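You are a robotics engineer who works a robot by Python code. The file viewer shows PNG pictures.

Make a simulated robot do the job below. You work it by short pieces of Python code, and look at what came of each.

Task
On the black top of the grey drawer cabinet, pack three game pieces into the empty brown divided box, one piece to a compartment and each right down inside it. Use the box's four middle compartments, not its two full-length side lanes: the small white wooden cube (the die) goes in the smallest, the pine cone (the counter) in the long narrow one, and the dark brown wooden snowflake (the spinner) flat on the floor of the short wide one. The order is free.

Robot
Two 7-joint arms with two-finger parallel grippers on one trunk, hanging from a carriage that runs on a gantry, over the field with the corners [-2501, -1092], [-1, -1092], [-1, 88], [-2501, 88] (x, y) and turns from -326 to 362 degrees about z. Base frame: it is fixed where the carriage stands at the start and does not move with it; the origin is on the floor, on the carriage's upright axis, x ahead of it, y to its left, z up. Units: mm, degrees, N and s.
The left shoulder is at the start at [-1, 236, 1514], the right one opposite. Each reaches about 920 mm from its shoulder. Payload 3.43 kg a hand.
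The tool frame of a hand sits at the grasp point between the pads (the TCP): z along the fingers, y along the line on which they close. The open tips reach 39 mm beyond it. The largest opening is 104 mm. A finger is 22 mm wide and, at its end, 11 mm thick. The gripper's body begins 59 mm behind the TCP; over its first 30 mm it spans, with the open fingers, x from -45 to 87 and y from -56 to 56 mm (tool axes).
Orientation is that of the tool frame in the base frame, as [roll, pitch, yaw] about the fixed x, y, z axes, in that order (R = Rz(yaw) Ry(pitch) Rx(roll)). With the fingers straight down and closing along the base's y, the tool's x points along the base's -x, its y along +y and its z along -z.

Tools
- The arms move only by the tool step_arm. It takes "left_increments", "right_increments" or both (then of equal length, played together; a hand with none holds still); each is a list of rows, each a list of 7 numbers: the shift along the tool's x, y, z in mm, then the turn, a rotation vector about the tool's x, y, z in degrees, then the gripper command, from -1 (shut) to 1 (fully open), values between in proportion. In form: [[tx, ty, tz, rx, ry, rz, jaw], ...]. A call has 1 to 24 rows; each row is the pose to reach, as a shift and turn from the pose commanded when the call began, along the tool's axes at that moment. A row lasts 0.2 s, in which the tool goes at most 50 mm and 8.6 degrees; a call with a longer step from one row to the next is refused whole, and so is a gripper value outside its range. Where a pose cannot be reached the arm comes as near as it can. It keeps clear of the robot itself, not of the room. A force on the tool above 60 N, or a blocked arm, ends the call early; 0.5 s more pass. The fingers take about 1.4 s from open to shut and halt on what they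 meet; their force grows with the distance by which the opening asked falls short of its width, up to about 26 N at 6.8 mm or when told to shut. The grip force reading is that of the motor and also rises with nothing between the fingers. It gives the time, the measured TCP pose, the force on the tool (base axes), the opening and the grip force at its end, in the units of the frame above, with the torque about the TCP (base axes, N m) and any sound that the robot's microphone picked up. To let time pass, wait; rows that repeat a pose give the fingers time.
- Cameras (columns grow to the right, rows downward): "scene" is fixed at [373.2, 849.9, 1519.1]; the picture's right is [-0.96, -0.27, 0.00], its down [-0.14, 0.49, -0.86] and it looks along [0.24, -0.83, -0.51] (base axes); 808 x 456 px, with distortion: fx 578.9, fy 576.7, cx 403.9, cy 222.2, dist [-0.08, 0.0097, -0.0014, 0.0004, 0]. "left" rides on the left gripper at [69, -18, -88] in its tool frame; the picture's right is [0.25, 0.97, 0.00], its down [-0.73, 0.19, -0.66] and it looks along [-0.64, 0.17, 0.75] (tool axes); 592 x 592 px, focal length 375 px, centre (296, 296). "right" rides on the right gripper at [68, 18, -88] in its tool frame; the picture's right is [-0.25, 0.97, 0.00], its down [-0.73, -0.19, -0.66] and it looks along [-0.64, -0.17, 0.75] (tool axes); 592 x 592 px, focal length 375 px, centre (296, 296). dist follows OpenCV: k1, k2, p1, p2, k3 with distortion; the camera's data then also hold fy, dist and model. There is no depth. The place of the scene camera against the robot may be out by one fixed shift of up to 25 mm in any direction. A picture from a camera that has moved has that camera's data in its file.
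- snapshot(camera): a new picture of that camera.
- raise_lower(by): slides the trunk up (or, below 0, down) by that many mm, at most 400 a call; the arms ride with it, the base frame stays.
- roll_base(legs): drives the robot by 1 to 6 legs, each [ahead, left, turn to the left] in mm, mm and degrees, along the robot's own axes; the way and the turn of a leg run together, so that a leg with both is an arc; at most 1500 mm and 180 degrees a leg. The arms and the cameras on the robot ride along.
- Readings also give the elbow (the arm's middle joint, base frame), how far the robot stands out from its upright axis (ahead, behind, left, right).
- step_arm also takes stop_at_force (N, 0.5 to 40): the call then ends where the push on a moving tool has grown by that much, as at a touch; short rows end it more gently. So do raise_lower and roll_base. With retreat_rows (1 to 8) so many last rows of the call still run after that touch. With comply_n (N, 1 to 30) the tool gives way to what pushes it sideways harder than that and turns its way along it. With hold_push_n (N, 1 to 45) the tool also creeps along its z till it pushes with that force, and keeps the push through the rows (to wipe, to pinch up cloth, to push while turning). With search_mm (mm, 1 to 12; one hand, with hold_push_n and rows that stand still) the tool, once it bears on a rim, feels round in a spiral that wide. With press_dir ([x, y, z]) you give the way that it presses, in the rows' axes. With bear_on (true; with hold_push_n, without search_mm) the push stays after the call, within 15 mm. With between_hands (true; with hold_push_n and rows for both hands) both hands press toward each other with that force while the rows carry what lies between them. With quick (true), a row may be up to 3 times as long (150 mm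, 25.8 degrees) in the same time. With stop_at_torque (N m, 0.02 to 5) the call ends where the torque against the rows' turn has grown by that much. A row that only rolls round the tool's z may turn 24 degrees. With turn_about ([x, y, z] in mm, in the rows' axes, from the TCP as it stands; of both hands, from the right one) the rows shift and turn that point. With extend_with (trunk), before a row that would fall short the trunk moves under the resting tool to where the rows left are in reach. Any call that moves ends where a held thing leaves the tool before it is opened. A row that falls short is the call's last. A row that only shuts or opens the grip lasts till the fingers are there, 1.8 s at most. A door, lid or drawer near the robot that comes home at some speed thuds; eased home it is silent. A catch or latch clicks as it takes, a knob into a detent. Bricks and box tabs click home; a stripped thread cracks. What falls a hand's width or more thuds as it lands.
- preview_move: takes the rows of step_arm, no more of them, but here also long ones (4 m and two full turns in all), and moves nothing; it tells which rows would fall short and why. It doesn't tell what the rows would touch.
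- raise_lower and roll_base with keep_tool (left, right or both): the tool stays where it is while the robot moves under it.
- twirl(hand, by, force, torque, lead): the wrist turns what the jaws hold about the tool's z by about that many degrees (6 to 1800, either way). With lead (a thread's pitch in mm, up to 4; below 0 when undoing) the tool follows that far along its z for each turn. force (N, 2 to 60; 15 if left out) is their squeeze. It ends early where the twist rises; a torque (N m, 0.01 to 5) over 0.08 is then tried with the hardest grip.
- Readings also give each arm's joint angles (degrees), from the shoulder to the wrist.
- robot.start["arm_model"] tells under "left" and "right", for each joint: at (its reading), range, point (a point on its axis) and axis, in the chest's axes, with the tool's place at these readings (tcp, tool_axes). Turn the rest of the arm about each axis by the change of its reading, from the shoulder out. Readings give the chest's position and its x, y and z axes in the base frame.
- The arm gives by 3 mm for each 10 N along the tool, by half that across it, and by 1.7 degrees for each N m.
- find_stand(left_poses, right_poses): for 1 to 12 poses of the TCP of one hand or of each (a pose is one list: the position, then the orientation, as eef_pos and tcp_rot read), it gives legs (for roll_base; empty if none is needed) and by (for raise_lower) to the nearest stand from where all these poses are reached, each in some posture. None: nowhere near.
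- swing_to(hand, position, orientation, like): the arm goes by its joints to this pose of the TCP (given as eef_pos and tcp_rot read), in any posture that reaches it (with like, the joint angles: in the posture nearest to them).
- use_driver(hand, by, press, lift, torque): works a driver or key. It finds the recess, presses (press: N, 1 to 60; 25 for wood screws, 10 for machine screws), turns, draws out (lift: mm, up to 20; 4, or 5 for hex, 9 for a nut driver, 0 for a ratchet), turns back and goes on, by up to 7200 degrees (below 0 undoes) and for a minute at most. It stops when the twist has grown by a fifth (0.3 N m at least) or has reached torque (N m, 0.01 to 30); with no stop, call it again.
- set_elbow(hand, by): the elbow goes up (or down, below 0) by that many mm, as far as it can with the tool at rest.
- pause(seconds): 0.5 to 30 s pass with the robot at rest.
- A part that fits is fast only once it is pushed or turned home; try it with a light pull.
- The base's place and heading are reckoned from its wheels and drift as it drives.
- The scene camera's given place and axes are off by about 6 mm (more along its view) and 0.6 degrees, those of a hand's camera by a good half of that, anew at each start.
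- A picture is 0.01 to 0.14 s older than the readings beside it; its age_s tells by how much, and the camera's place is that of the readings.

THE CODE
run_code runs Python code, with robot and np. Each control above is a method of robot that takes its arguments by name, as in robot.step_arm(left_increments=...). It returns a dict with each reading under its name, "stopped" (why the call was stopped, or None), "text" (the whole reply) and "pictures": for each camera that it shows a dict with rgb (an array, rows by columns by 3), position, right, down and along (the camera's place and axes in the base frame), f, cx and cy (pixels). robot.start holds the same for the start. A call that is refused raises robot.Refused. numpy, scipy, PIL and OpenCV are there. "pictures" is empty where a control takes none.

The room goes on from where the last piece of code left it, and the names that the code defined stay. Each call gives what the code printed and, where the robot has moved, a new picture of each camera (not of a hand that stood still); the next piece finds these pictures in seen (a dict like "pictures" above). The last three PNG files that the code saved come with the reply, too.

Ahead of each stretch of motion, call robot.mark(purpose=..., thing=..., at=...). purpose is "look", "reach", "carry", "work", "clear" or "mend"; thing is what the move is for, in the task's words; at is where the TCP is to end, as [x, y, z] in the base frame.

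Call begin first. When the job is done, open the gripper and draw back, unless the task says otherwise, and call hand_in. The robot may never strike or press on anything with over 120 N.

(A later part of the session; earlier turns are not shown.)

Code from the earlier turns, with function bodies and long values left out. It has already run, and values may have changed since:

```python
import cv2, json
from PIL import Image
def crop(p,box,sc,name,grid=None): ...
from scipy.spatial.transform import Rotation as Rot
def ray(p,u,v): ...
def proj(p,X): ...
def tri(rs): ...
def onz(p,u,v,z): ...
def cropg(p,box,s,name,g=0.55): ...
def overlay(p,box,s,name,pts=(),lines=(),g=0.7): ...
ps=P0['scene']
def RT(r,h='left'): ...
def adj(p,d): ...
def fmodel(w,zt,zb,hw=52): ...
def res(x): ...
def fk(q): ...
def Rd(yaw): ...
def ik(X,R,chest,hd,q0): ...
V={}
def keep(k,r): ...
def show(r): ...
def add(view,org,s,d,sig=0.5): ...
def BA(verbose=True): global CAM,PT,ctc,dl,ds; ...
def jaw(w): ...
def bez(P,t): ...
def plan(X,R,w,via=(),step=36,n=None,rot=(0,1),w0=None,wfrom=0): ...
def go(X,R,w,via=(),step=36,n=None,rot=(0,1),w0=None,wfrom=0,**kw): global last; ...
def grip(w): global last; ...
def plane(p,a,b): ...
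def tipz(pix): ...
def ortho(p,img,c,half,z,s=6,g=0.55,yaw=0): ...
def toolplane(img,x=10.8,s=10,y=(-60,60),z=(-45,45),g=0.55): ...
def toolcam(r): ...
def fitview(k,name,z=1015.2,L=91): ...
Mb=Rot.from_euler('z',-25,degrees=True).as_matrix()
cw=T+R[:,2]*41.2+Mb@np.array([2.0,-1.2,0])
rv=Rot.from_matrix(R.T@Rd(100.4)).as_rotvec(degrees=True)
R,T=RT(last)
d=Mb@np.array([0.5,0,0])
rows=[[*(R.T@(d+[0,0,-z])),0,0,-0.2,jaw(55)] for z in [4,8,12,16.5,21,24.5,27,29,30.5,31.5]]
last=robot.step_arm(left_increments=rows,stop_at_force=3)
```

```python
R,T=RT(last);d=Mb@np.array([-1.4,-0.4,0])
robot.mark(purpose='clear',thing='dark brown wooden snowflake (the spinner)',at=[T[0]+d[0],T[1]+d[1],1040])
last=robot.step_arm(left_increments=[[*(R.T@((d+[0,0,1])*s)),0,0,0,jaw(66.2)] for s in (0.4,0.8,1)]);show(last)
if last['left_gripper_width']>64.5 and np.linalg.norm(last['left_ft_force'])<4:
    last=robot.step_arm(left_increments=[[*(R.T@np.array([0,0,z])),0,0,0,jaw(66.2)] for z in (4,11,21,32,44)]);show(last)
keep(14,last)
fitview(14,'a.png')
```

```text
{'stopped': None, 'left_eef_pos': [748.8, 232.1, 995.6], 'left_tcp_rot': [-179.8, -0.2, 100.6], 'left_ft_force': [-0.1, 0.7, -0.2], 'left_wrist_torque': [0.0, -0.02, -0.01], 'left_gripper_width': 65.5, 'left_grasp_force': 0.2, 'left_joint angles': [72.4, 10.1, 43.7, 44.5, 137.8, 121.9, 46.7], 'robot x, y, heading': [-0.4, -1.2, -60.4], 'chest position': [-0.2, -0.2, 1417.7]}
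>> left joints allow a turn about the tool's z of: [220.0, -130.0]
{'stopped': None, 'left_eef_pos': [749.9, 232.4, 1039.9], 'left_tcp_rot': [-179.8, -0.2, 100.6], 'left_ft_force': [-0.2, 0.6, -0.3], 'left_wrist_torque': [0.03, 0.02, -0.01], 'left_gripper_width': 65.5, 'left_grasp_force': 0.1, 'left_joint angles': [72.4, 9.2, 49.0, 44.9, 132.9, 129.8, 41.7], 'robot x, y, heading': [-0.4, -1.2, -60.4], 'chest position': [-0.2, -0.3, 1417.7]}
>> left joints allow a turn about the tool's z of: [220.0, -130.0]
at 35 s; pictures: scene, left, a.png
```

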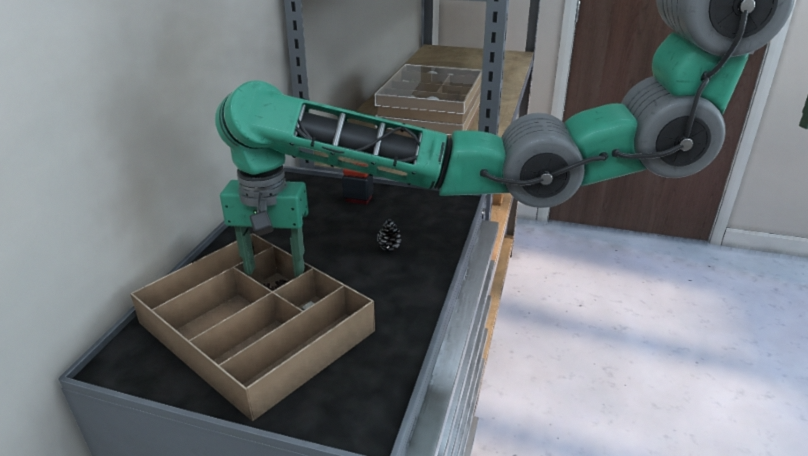

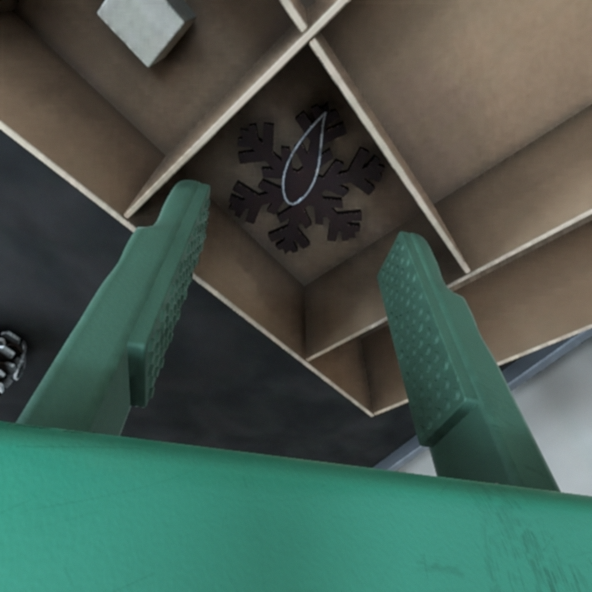

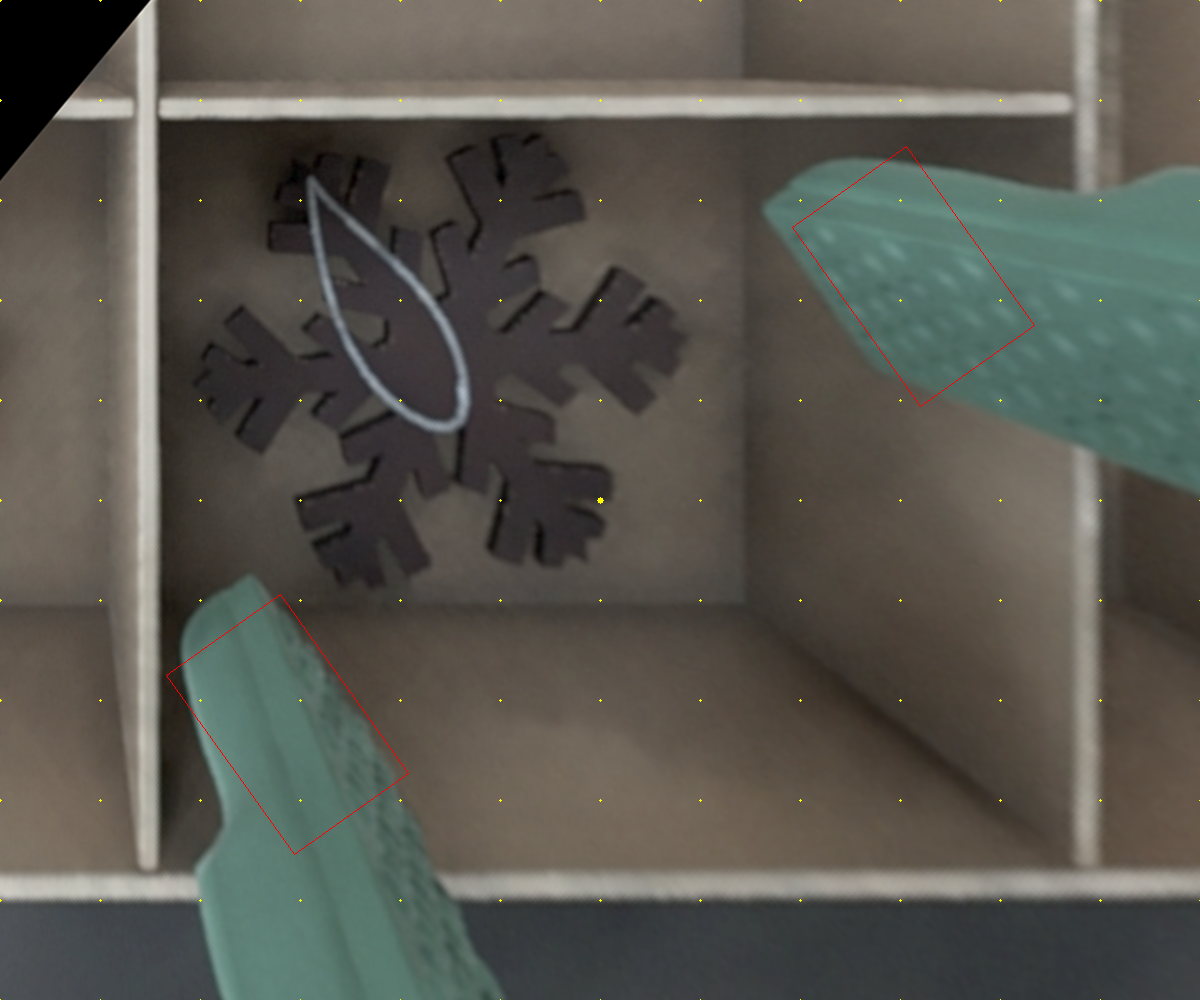

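```python
def side(p,img,c,s=8,g=0.6):
    d=np.array(c[:2])-p['position'][:2];d/=np.linalg.norm(d);e=np.array([d[1],-d[0],0])
    U,Z=np.meshgrid(np.arange(-35,35,1/s),np.arange(1030,940,-1/s))
    X=np.array([c[0],c[1],0])+U[...,None]*e+Z[...,None]*np.array([0,0,1])
    m=(proj(p,X.reshape(-1,3))-0.5).astype(np.float32).reshape(*U.shape,2)
    im=cv2.remap((255*(img/255.)**g).astype(np.uint8),m[...,0],m[...,1],cv2.INTER_CUBIC)
    for a in range(5,70,10):
        for b in range(0,91,10): cv2.circle(im,(a*s,b*s),3 if a==35 and b==70 else 1,(255,255,0),-1)
    return im
cc=[622,52]
Image.fromarray(np.hstack([side(CAM[v],V[v]['left']['rgb'] if v!='s' else ps['rgb'],cc) for v in('s',0,6)])).save('a.png')
def Rt(yaw,b): return Rd(yaw)@Rot.from_euler('y',b,degrees=True).as_matrix()
cl=np.mean([PT[k] for k in ['x1','X','k1','k2']],0);print(cl)
q=np.array(last['left_joint angles'])
for G,Rr in [([622,52,983],Rt(155,-45)),([cl[0],cl[1],984],Rt(155,25)),([cl[0],cl[1],1060],Rt(155,25)),([cl[0],cl[1],984],Rt(155,30)),([cl[0],cl[1],1060],Rt(155,30))]:
    print(ik(np.array(G)-17.5*Rr[:,2],Rr,np.array(last['chest position']),-60.4,q))
```

```text
[ 722.4  362.9 1015.1]
(array([ 52.4, -17.7, -12.9, 135.6, 164. ,  76.3, 143.5]), np.float64(44.6), 372, array([ 106.8,  130.1, 1105.4]))
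(array([ 79.1,  41. ,  20.5,  25.5, 113.6, 132.7,  85.7]), np.float64(0.0), 678, array([ 456.8,  201.6, 1251.3]))
(array([ 79.1,  36.5,  35.8,  22.7, 101.6, 147.8,  71.8]), np.float64(0.0), 657, array([ 452.7,  200.2, 1274.5]))
(array([ 78. ,  50.4,  10.9,  21.5, 110.9, 132.4,  87.4]), np.float64(0.0), 693, array([ 475.9,  202.3, 1269.6]))
(array([ 78. ,  42.9,  30.2,  18.4,  97.6, 148.8,  71.8]), np.float64(0.0), 672, array([ 467.7,  199.7, 1288.2]))
at 35 s; pictures: a.png
```

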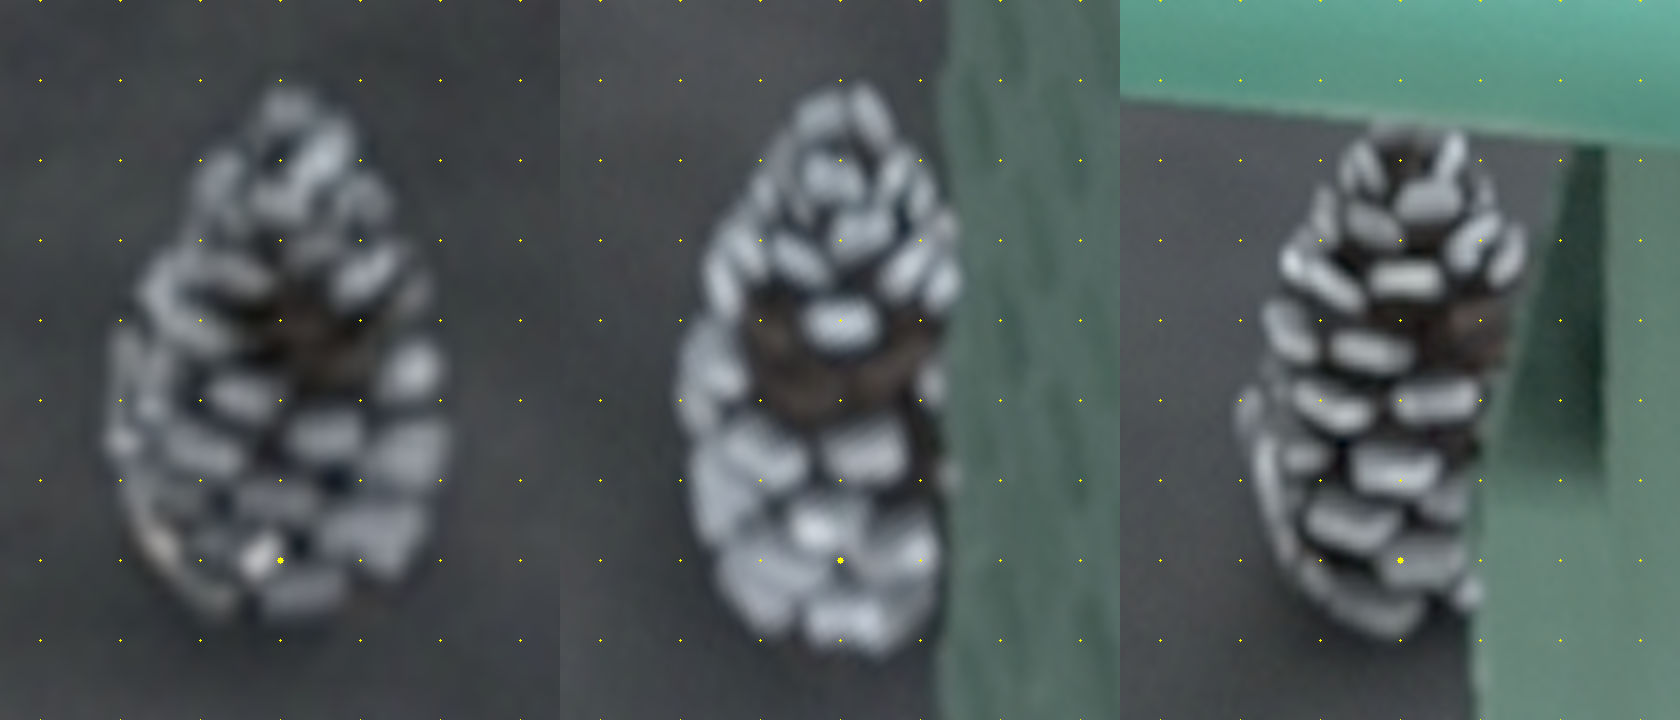

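```python
G=np.array([622,52,983.])
for yaw in (90,100,110,120,130,140):
    for back in (77.5,17.5):
        Rr=Rt(yaw,-45);print(yaw,back,ik(G-back*Rr[:,2],Rr,np.array(last['chest position']),-60.4,q))
def rowto(X,Rr,w):
    R,T=RT(last);return [*(R.T@(np.array(X)-T)),*Rot.from_matrix(R.T@Rr).as_rotvec(degrees=True),jaw(w)]
for yaw in (100,115):
    Rr=Rt(yaw,-45);Rp=Rt(155,28)
    rows=[rowto([750,232,1080],Rd(100),60),rowto(G-77.5*Rr[:,2],Rr,60),rowto(G-17.5*Rr[:,2],Rr,60),rowto(G+[0,0,90],Rr,60),rowto([cl[0],cl[1],1080],Rp,60),rowto(np.array([cl[0],cl[1],984])-17.5*Rp[:,2],Rp,60)]
    print(yaw,robot.preview_move(left_increments=rows)['text'])
```

```text
90 77.5 (array([ 79.2, -10.7,  33.8,  82.5, 164. , 151.6,  24.9]), np.float64(0.0), 496, array([ 269.1,  138.2, 1124.8]))
90 17.5 (array([ 74. ,  11.1, -12.9, 107.1, 164. , 149.2,  29.7]), np.float64(21.3), 507, array([ 266.5,  131.2, 1096.2]))
100 77.5 (array([ 80.5,   8.2, -12.8, 116.3, 164. , 152. ,  35.1]), np.float64(14.8), 466, array([ 249.7,  132.7, 1093.5]))
100 17.5 (array([ 74.5,   8.4, -13. , 112.8, 164. , 146.3,  40.2]), np.float64(45.8), 482, array([ 251.5,  128. , 1093.6]))
110 77.5 (array([ 80.9,   4.6, -13. , 123. , 164. , 148.5,  46. ]), np.float64(37.5), 435, array([ 229.7,  125.6, 1091.1]))
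110 17.5 (array([ 73.6,   5.6, -13. , 118.8, 164. , 141. ,  53.4]), np.float64(66.8), 455, array([ 236. ,  123.6, 1091.6]))
120 77.5 (array([ 79.5,   0.8, -13. , 129.8, 164. , 142.3,  59.9]), np.float64(56.8), 402, array([ 209.3,  117.8, 1090.1]))
120 17.5 (array([ 70.3,   2.1, -13. , 124.9, 164. , 131.8,  71. ]), np.float64(81.8), 426, array([ 217.1,  118.4, 1090.3]))
130 77.5 (array([ 74.9,  -3.8, -13. , 136.5, 164. , 131.3,  78.9]), np.float64(69.6), 367, array([ 183.9,  110.8, 1090.7]))
130 17.5 (array([ 64.2,  -2.9, -13. , 130.6, 164. , 116.8,  93.5]), np.float64(86.7), 398, array([ 188.4,  115.2, 1090.4]))
140 77.5 (array([ 66.7, -10.7, -13. , 142.4, 164. , 113.4, 103.4]), np.float64(70.4), 336, array([ 144.6,  109.7, 1095.7]))
140 17.5 (array([ 57.4,  -9.6, -13. , 134.4, 164. ,  98.1, 117.2]), np.float64(78.0), 378, array([ 150.3,  119.2, 1094.6]))
100 left hand would fall short: row 2, 3, 4 (row 2: joint 5 at its end (1 is at the shoulder); short by 18.0 mm and 4.0 degrees; another posture of the arm reaches the last pose; with extend_with the robot looks for a place from which the rows are in reach)
115 left hand would fall short: row 2, 3, 4, 5 (row 2: joint 5 at its end (1 is at the shoulder); short by 51.0 mm and 12.0 degrees; another posture of the arm reaches the last pose; with extend_with the robot looks for a place from which the rows are in reach)
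at 35 s; pictures: scene
```

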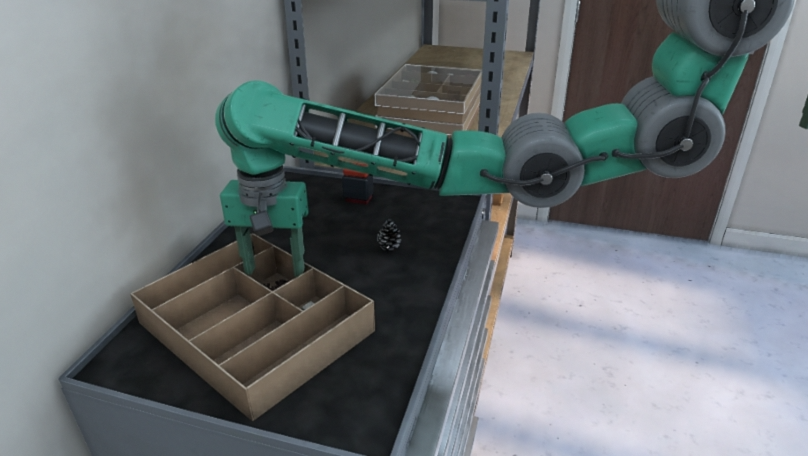

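```python
ch=np.array(last['chest position'])
for yaw in (60,75,90):
    for back in (77.5,17.5):
        Rr=Rt(yaw,60);o=ik(G-back*Rr[:,2],Rr,ch,-60.4,q);print(yaw,back,o,G-(back+214.5)*Rr[:,2])
for yaw,b in [(155,-10),(155,-15),(155,-20),(-25,-20)]:
    for z in (1060,984):
        Rr=Rt(yaw,b);print(yaw,b,z,ik(np.array([cl[0],cl[1],z])-17.5*Rr[:,2],Rr,ch,-60.4,q))
print('stamp',onz(CAM['s'],110+708/3,140+182/3,960.5),onz(CAM['s'],110+772/3,140+192/3,960.5),onz(CAM['s'],110+785/3,140+172/3,960.5))
Rr=Rt(80,60);Rp=Rt(155,-17)
rows=[rowto([750,232,1080],Rd(100),60),rowto(G-17.5*Rr[:,2]+[0,0,70],Rr,60),rowto(G-17.5*Rr[:,2],Rr,60),rowto(G+[0,0,90],Rr,60),rowto([cl[0],cl[1],1080],Rp,60),rowto(np.array([cl[0],cl[1],984])-17.5*Rp[:,2],Rp,60)]
print(robot.preview_move(left_increments=rows)['text'])
```

```text
60 77.5 (array([ 16.1, -29.5,  56.9,  65. ,  73.2, 130.2,  48. ]), np.float64(0.0), 498, array([ 225. ,   96.7, 1150.6])) [ 495.6 -167.  1129. ]
60 17.5 (array([ 23.4, -27.9,  50.1,  67.5,  80.5, 117.9,  54.1]), np.float64(0.0), 508, array([ 220.9,  104.3, 1139.2])) [ 521.5 -122.  1099. ]
75 77.5 (array([ 19.1, -18.4,  65.4,  40.7,  65.9, 144.9,  48.3]), np.float64(0.0), 550, array([ 274.8,   55. , 1181.4])) [ 556.5 -192.3 1129. ]
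75 17.5 (array([ 25.1, -19. ,  55.2,  50.8,  72.5, 134.3,  53.3]), np.float64(0.0), 549, array([ 264.6,   74. , 1156.4])) [ 570.  -142.1 1099. ]
90 77.5 (array([ 23.2,  -1.5,  70.4,  10.9,  64.6, 154.5,  54.3]), np.float64(0.0), 598, array([ 332.3,   19.4, 1232.9])) [ 622.  -200.9 1129. ]
90 17.5 (array([ 28. ,  -8.8,  61.9,  28.6,  67.2, 148.2,  54.8]), np.float64(0.0), 588, array([ 312.2,   48.1, 1190.8])) [ 622.  -148.9 1099. ]
155 -10 1060 (array([ 89.1,   9.4,  46.1,  54. , 141.2, 130.1,  81.5]), np.float64(0.0), 563, array([ 363.7,  203.3, 1197.7]))
155 -10 984 (array([ 89.1,   8.8,  40.2,  51.6, 149.3, 116.1,  88.6]), np.float64(0.0), 586, array([ 355.2,  198.7, 1180.2]))
155 -15 1060 (array([ 90.8,   6.7,  46.4,  57.1, 147.9, 126.4,  83.3]), np.float64(0.0), 553, array([ 351.9,  202.7, 1189.8]))
155 -15 984 (array([ 90.8,   5.9,  41. ,  54. , 155.4, 112.7,  89.1]), np.float64(0.0), 576, array([ 343. ,  197.4, 1173.7]))
155 -20 1060 (array([ 92.6,   4. ,  46.6,  59.7, 154.6, 122.4,  84.8]), np.float64(0.0), 544, array([ 340.4,  201.5, 1182.8]))
155 -20 984 (array([ 92.6,   3.2,  41.6,  56.1, 161.6, 109.1,  89.3]), np.float64(0.0), 569, array([ 331.4,  195.8, 1167.8]))
-25 -20 1060 (array([ 80.3,  32.6,  55.6,   2. , 117.6, 131.4, -94.7]), np.float64(0.0), 642, array([ 439.9,  201.3, 1314. ]))
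-25 -20 984 (array([ 80.3,  34.9,  43.5,   4. , 125.5, 119.2, -85.2]), np.float64(0.0), 663, array([ 447.9,  204.2, 1289.1]))
stamp [755.8 -87.8 960.5] [709.9 -86.3 960.5] [ 710.5 -115.2  960.5]
every row is in reach
at 35 s; pictures: scene
```

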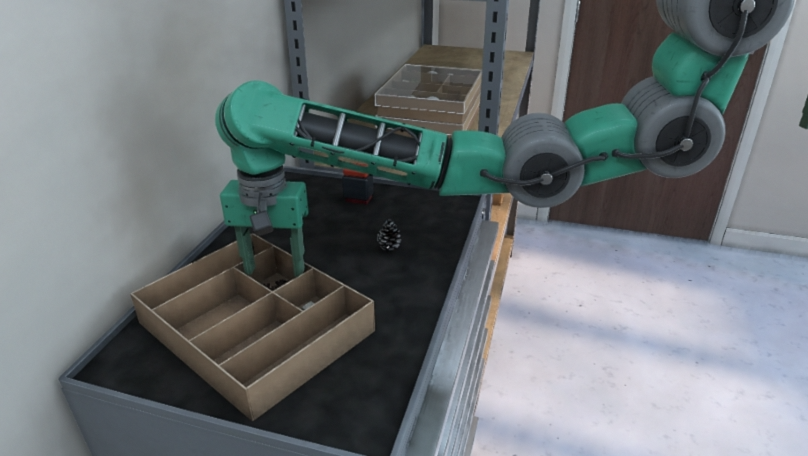

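```python
Rr=Rt(70,60);tg=G-17.5*Rr[:,2]+[0,0,55];T=np.array(last['left_eef_pos'])
via=[T+[0,0,45],T+[0,0,55],T+[0,0,55],tg+[0,0,40]]
rows,W=plan(tg,Rr,60,via=via,n=14,rot=(0.12,0.97),w0=66.2,wfrom=0.2);print(np.c_[W,np.array(rows)[:,3:]])
pv=robot.preview_move(left_increments=rows)['text'];print(pv)
if 'every row' in pv:
    robot.mark(purpose='reach',thing='pine cone (the counter)',at=tg.tolist())
    r=go(tg,Rr,60,via=via,n=14,rot=(0.12,0.97),w0=66.2,wfrom=0.2);keep(15,r)
    cropg(V[15]['left'],(180,170,440,400),4,'a.png',0.6)
```

```text
[[ 749.9  232.4 1052.1   -0.     0.     0.     0.3]
 [ 749.5  231.8 1068.    -0.     0.     0.     0.3]
 [ 744.2  224.  1083.5   -0.9    3.2    1.5    0.3]
 [ 732.4  206.8 1088.3   -2.3    8.4    4.     0.2]
 [ 719.2  187.5 1088.8   -3.9   14.     6.6    0.2]
 [ 705.3  167.2 1087.7   -5.6   20.     9.4    0.2]
 [ 691.2  146.5 1085.7   -7.3   26.1   12.3    0.2]
 [ 677.   125.8 1082.9   -9.    32.2   15.2    0.2]
 [ 663.2  105.7 1079.4  -10.6   38.2   18.     0.2]
 [ 650.3   86.7 1075.2  -12.2   43.8   20.7    0.2]
 [ 638.5   69.4 1070.2  -13.6   49.    23.2    0.2]
 [ 628.3   54.5 1064.2  -14.9   53.6   25.3    0.2]
 [ 620.4   42.9 1056.7  -16.    57.5   27.2    0.2]
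 [ 616.8   37.8 1046.8  -16.2   58.4   27.6    0.2]]
every row is in reach
{'stopped': None, 'left_eef_pos': [617.1, 39.0, 1047.3], 'left_tcp_rot': [179.7, -59.8, 70.2], 'left_ft_force': [-0.8, 0.6, -0.3], 'left_wrist_torque': [-0.03, 0.04, 0.0], 'left_gripper_width': 59.6, 'left_grasp_force': 0.1, 'left_joint angles': [24.6, -27.2, 63.8, 57.1, 70.9, 133.6, 45.6], 'robot x, y, heading': [-0.4, -1.2, -60.4], 'chest position': [-0.4, -0.5, 1419.6]}
>> left joints allow a turn about the tool's z of: [230.0, -140.0]
at 38 s; pictures: scene, left, a.png
```

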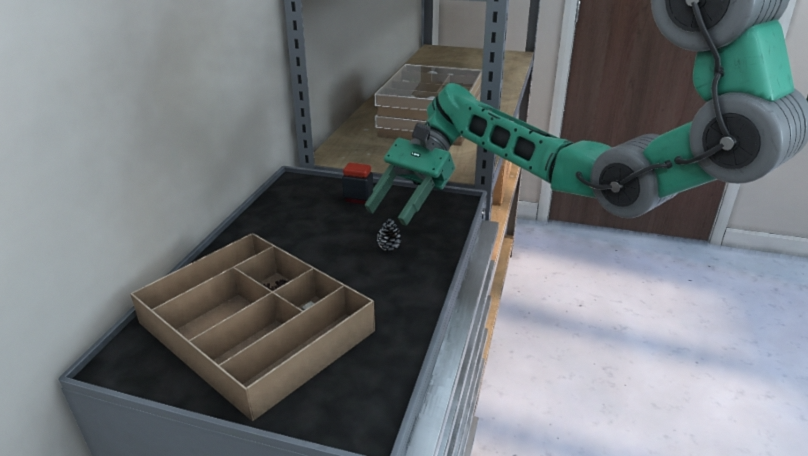

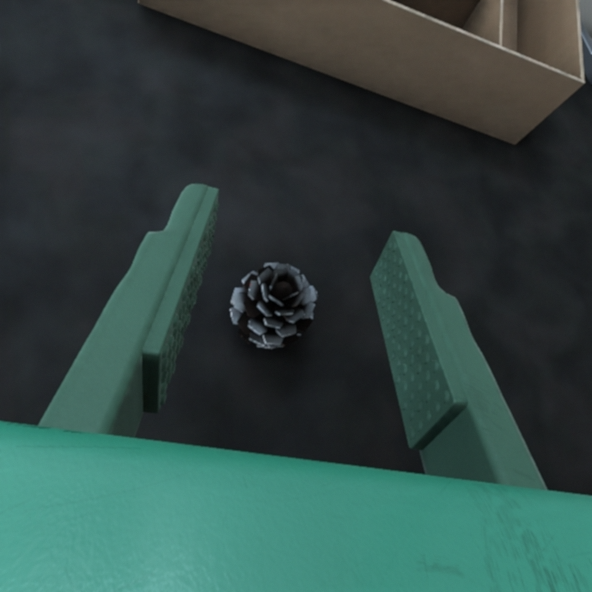

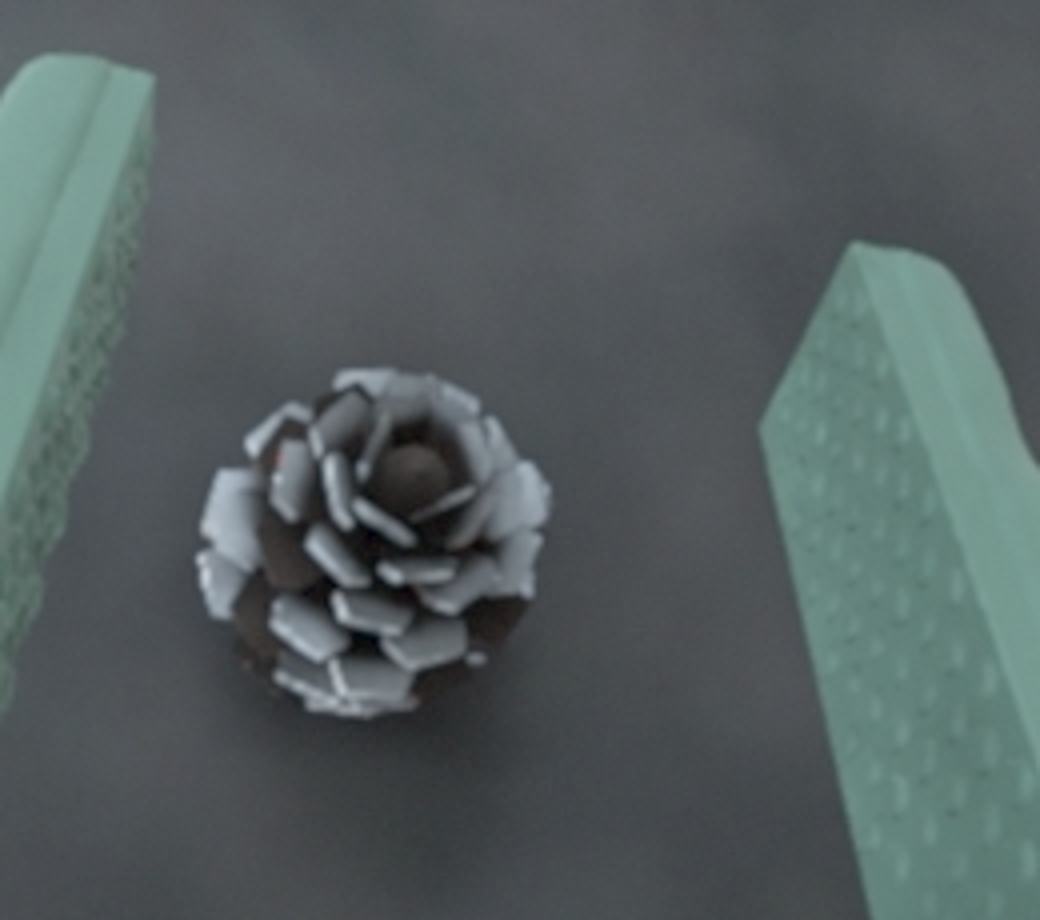

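```python
c15=toolcam(last);R,T=RT(last)
for z in (976,980):
    a=onz(c15,180+196/4,170+570/4,z);b=onz(c15,180+553/4,170+505/4,z);c=onz(c15,180+372/4,170+545/4,z);print(a,b,np.linalg.norm(a-b),c,R.T@(c-T))
print('top',onz(c15,180+420/4,170+465/4,1014))
print('B',onz(c15,584,81,1015.2),PT['B'])
print(tri([ray(c15,180+420/4,170+465/4),ray(CAM['s'],250+1118/8,200+172/8)]))
```

```text
[602.   54.7 976. ] [647.2  56.2 976. ] 45.17449782718688 [623.4  54.5 976. ] [-53.2   0.4  50.3]
[601.7  53.7 980. ] [645.8  55.1 980. ] 44.13113384846171 [622.5  53.5 980. ] [-50.4  -0.1  47.3]
top [ 621.3   52.2 1014. ]
B [ 830.7  154.6 1015.2] [ 826.6  154.1 1015. ]
(array([ 621. ,   52.2, 1013.7]), [0.5, 0.5])
at 38 s; pictures: none, as the robot has not moved
```

```python
G=np.array([622.7,53.7,981.5]);tg=G-17.5*Rr[:,2]
robot.mark(purpose='reach',thing='pine cone (the counter)',at=tg.tolist())
r=go(tg,RT(last)[0],56,n=6)
if not r['stopped'] and np.linalg.norm(r['left_ft_force'])<4:
    r=grip(32)
keep(16,r)
cropg(V[16]['left'],(180,120,440,350),4,'a.png',0.6)
cropg(V[16]['scene'],(330,150,480,270),7,'b.png',0.6)
```

```text
{'stopped': None, 'left_eef_pos': [618.4, 39.3, 988.5], 'left_tcp_rot': [179.8, -60.0, 70.1], 'left_ft_force': [0.4, 0.2, -0.6], 'left_wrist_torque': [0.01, 0.02, -0.01], 'left_gripper_width': 55.7, 'left_grasp_force': 0.1, 'left_joint angles': [24.7, -22.6, 55.4, 54.1, 76.2, 127.5, 55.4], 'robot x, y, heading': [-0.4, -1.2, -60.4], 'chest position': [-0.5, -0.5, 1419.6]}
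>> left joints allow a turn about the tool's z of: [240.0, -120.0]
{'stopped': None, 'left_eef_pos': [617.9, 39.6, 991.1], 'left_tcp_rot': [179.7, -59.9, 70.3], 'left_ft_force': [0.3, 0.8, 0.1], 'left_wrist_torque': [-0.02, -0.03, -0.04], 'left_gripper_width': 34.2, 'left_grasp_force': 4.4, 'left_joint angles': [24.8, -22.7, 55.5, 54.2, 76.1, 127.6, 55.2], 'robot x, y, heading': [-0.4, -1.2, -60.4], 'chest position': [-0.5, -0.5, 1419.6]}
>> left joints allow a turn about the tool's z of: [240.0, -120.0]
at 41 s; pictures: scene, left, a.png, b.png
```

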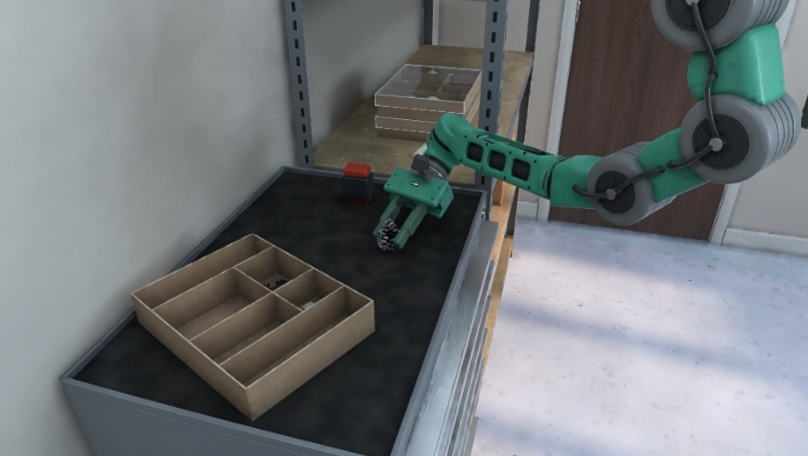

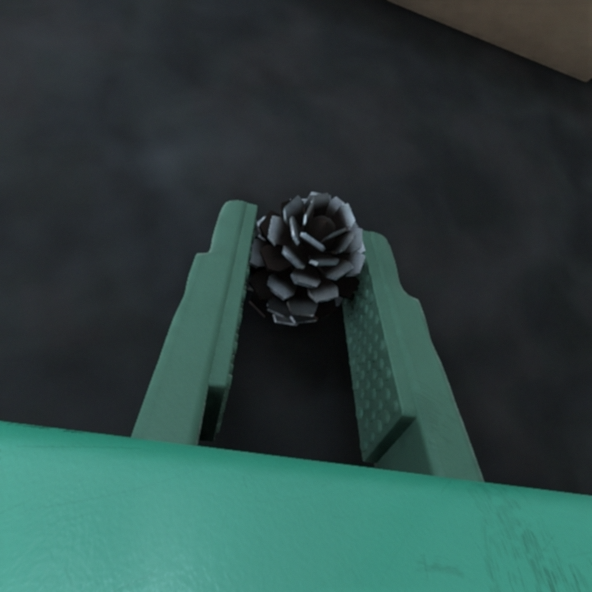

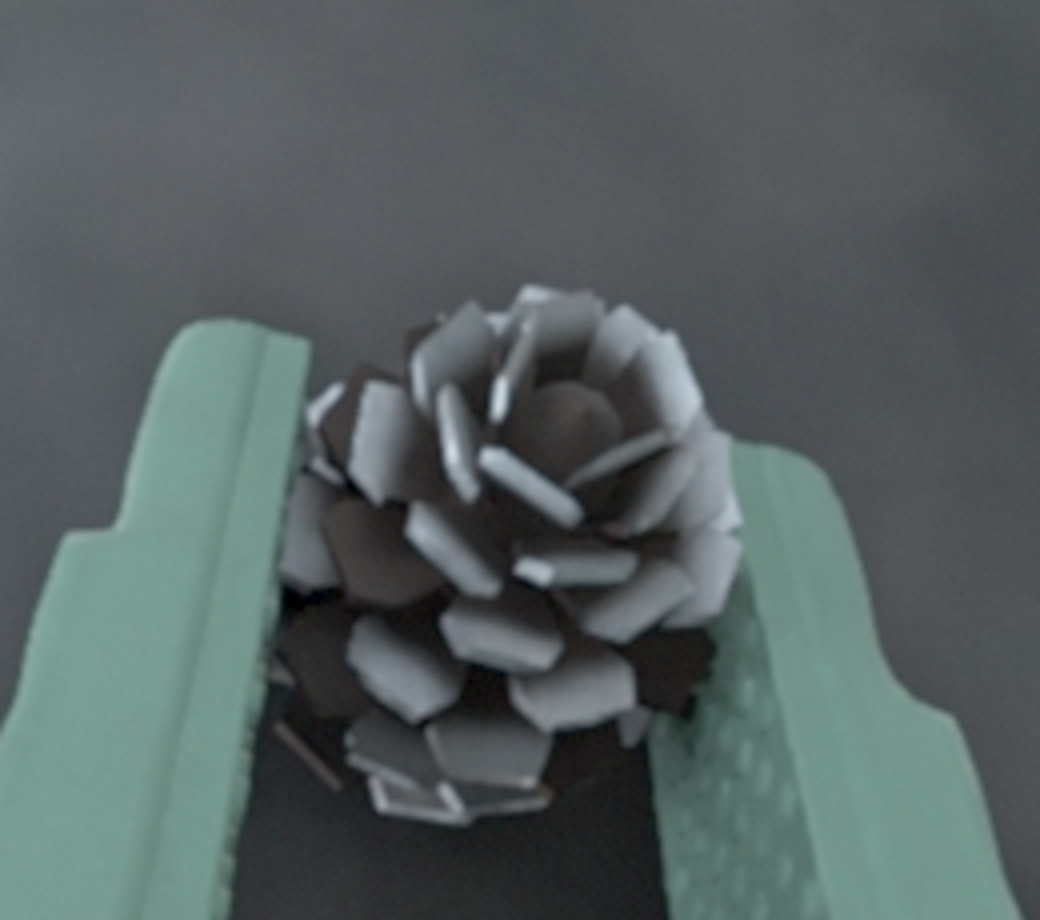

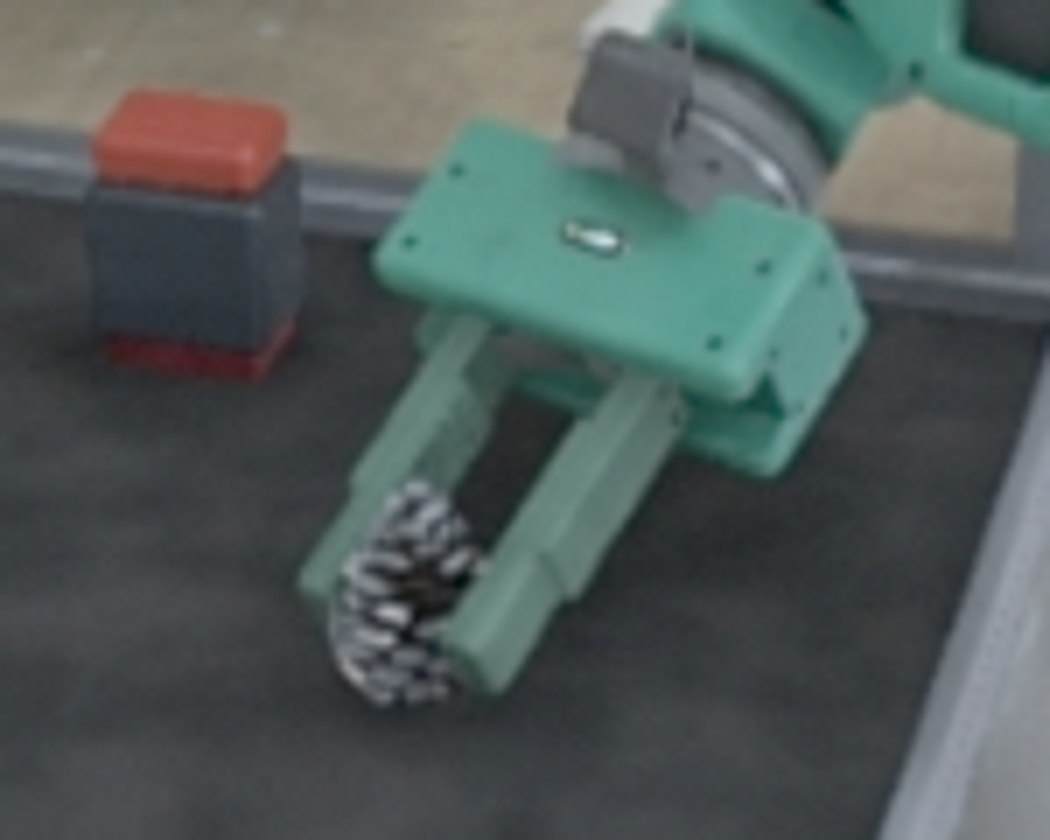

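```python
r=grip(27);keep(17,r)
cropg(V[17]['left'],(180,120,440,350),4,'a.png',0.6)
cropg(V[17]['scene'],(330,150,480,270),7,'b.png',0.6)
```

```text
{'stopped': None, 'left_eef_pos': [617.9, 39.6, 991.1], 'left_tcp_rot': [179.7, -59.9, 70.3], 'left_ft_force': [-0.3, 0.3, 0.3], 'left_wrist_torque': [0.02, 0.01, 0.01], 'left_gripper_width': 34.2, 'left_grasp_force': 24.1, 'left_joint angles': [24.8, -22.7, 55.5, 54.2, 76.1, 127.6, 55.2], 'robot x, y, heading': [-0.4, -1.2, -60.4], 'chest position': [-0.5, -0.5, 1419.6]}
>> left joints allow a turn about the tool's z of: [240.0, -120.0]
at 42 s; pictures: scene, a.png, b.png
```

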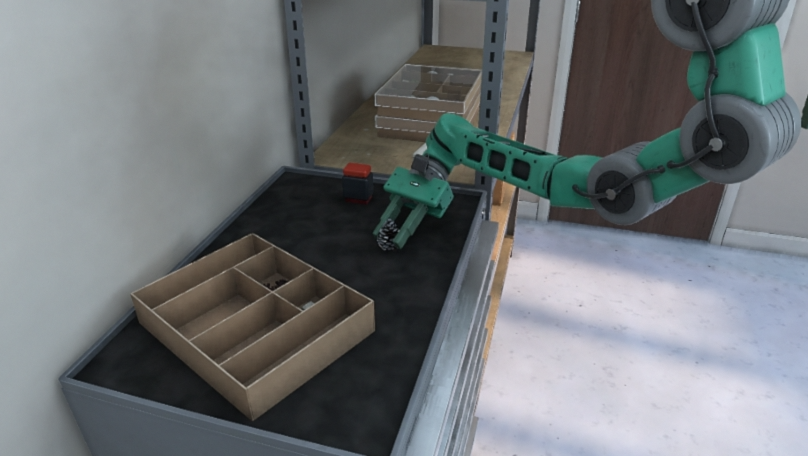

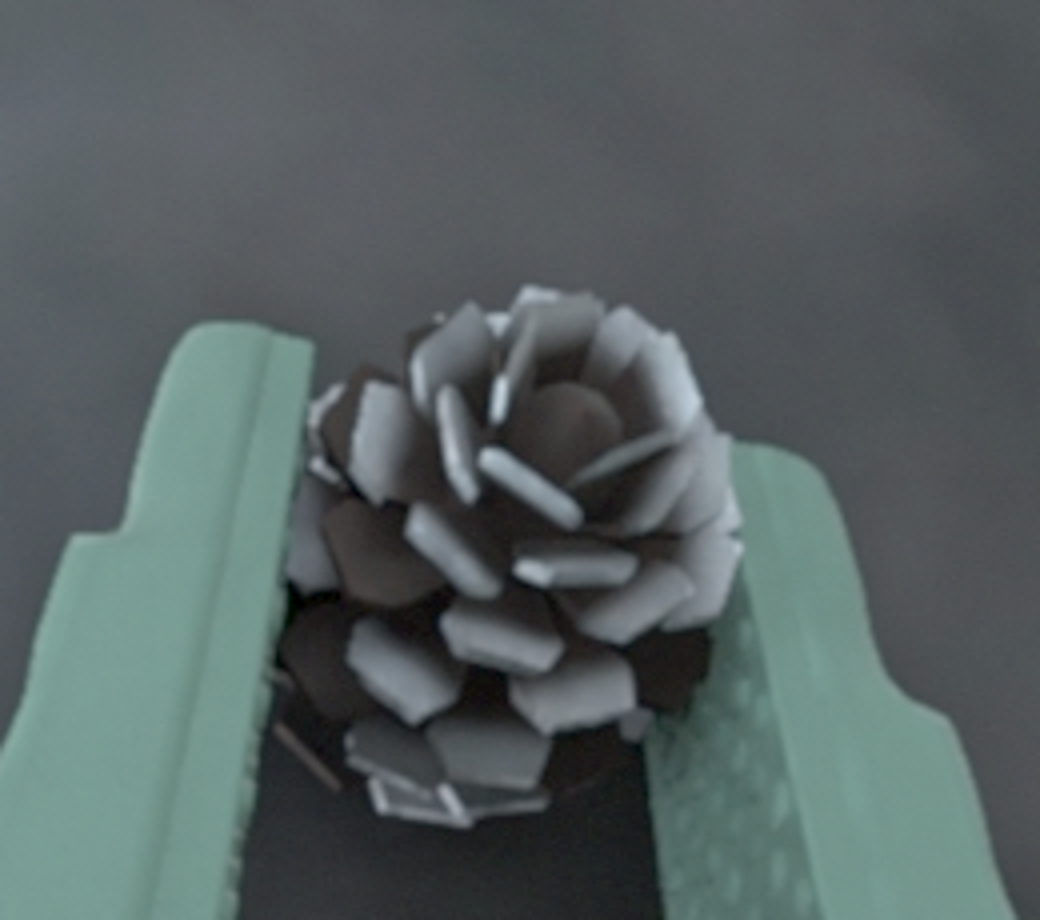

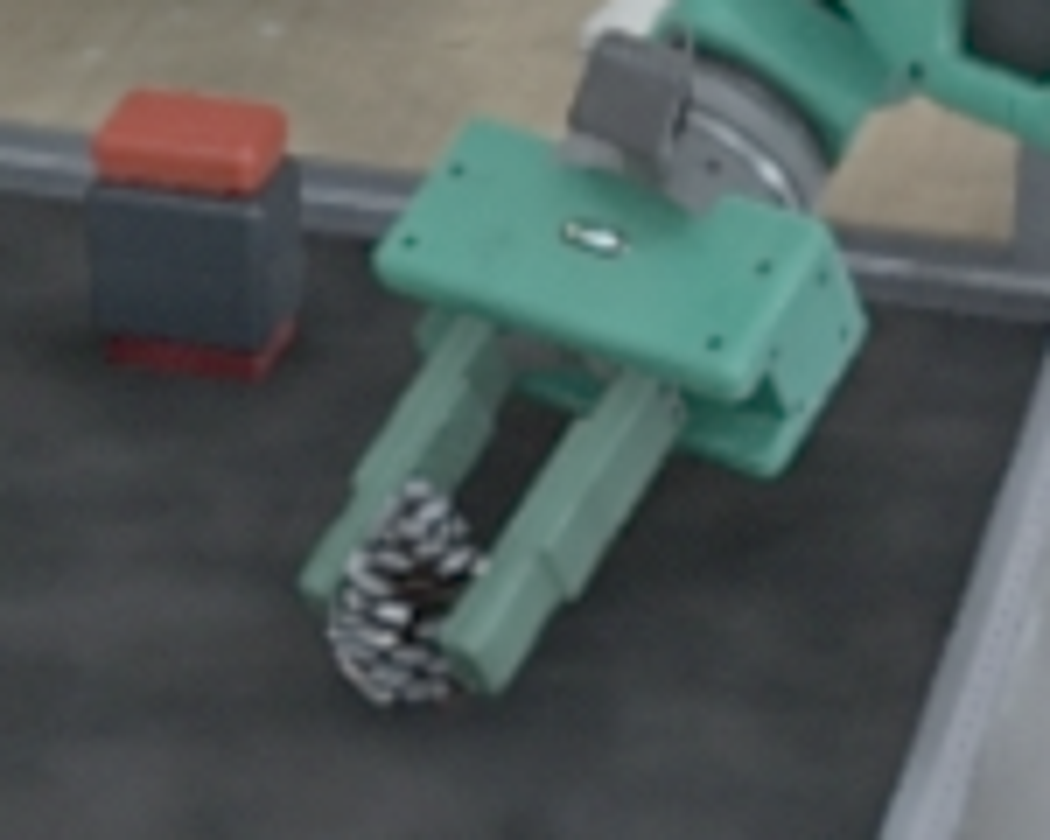

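```python
R,T=RT(last);Gt=R.T@(np.array([622.6,53.5,981.5])-T);tipt=R.T@(np.array([621,52.2,1015.5])-T);baset=R.T@(np.array([623.4,54.2,960.5])-T);print(Gt,tipt,baset)
Rp=Rt(155,-17);uu=Mb[:,0]
Gp=np.array([cl[0],cl[1],1050])+5.3*uu;tg=Gp-Rp@Gt
via=[T+[0,0,110],T+[0,20,110],tg+[0,0,40],tg+[0,0,25]]
rows,W=plan(tg,Rp,27,via=via,n=16,rot=(0.07,1));print(len(rows))
qq=np.array(last['left_joint angles'])
for row,w in zip(rows,W):
    Ri=R@Rot.from_rotvec(row[3:6],degrees=True).as_matrix();qq,e,_,_=ik(w,Ri,ch,-60.4,qq);print(w+Ri@Gt,w-214.5*Ri[:,2],qq,e)
pv=robot.preview_move(left_increments=rows)['text'];print(pv)
if 'every row' in pv:
    robot.mark(purpose='carry',thing='pine cone (the counter)',at=tg.tolist())
    r=go(tg,Rp,27,via=via,n=16,rot=(0.07,1));keep(18,r)
    cropg(V[18]['left'],(0,0,592,500),2,'a.png',0.6)
    cropg(V[18]['scene'],(160,220,360,380),6,'b.png',0.6)
```

```text
[-0.9 -0.4 17.5] [27.6 -1.3 -1.1] [-18.7   0.1  28.8]
18
[622.6  53.7 994.9] [ 554.3 -134.6 1112.1] [ 24.7 -24.2  57.7  55.5  74.7 129.2  52.5] 0.0
[ 622.8   54.8 1011.6] [ 555.  -133.2 1129.4] [ 24.9 -25.6  60.   56.7  73.4 130.9  49.8] 0.0
[ 623.2   58.7 1030.1] [ 563.7 -124.9 1158.9] [ 26.5 -26.4  62.6  58.6  73.6 134.3  48.6] 0.0
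[ 625.7   69.3 1048.1] [ 574.7 -107.7 1189.2] [ 29.2 -27.3  65.   61.1  74.7 136.8  47.9] 0.0
[ 630.7   87.5 1061.4] [ 588.   -80.6 1215.6] [ 33.2 -27.8  66.3  63.8  77.5 137.8  48.3] 0.0
[ 637.3  110.  1069.7] [ 602.3  -46.7 1237.2] [ 38.1 -27.4  66.5  66.5  81.7 137.8  49.6] 0.0
[ 645.   134.4 1074.8] [ 616.2   -8.3 1255.4] [ 43.5 -26.3  66.   68.6  86.8 137.3  51.5] 0.0
[ 653.3  159.9 1077.8] [ 629.1   33.2 1270.7] [ 49.3 -24.5  65.1  70.2  92.5 136.9  53.5] 0.0
[ 662.   185.8 1079.5] [ 640.5   76.9 1283.2] [ 55.2 -21.9  63.7  70.9  98.5 136.4  55.7] 0.0
[ 670.9  211.7 1080.3] [ 650.   121.7 1293.1] [ 61.1 -18.7  62.   71.  104.8 136.1  58.1] 0.0
[ 680.   237.2 1080.3] [ 657.5  166.6 1300.2] [ 66.7 -15.1  60.   70.3 111.2 135.7  60.7] 0.0
[ 689.   261.8 1079.7] [ 663.1  210.4 1304.5] [ 72.  -11.1  57.6  69.2 117.6 135.2  63.6] 0.0
[ 697.7  285.3 1078.5] [ 666.8  252.2 1306.1] [ 76.8  -6.9  54.9  67.6 123.9 134.3  66.9] 0.0
[ 706.   307.3 1076.7] [ 669.   290.9 1305.2] [ 81.   -2.8  52.1  65.9 130.1 133.   70.4] 0.0
[ 713.6  327.2 1074. ] [ 669.9  325.8 1301.8] [ 84.7   1.   49.2  64.  136.1 131.4  74. ] 0.0
[ 720.3  344.6 1069.8] [ 669.9  355.8 1296. ] [ 87.7   4.5  46.3  62.2 141.6 129.3  77.6] 0.0
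[ 725.6  357.8 1062.3] [ 668.8  379.3 1286.2] [ 90.    7.1  43.6  60.7 146.7 126.6  81.1] 0.0
[ 727.2  360.7 1050. ] [ 665.   390.1 1271.6] [ 91.2   7.6  41.5  60.6 151.  123.9  84.7] 0.0
every row is in reach
{'stopped': None, 'left_eef_pos': [722.6, 362.2, 1066.0], 'left_tcp_rot': [179.8, 17.0, 154.6], 'left_ft_force': [-0.1, -0.3, 0.0], 'left_wrist_torque': [0.02, -0.01, -0.01], 'left_gripper_width': 34.2, 'left_grasp_force': 23.9, 'left_joint angles': [91.0, 7.6, 41.5, 60.5, 151.1, 123.5, 84.8], 'robot x, y, heading': [-0.4, -1.2, -60.4], 'chest position': [0.1, -0.0, 1417.7]}
>> left joints allow a turn about the tool's z of: [260.0, -90.0]
at 46 s; pictures: scene, left, a.png, b.png
```

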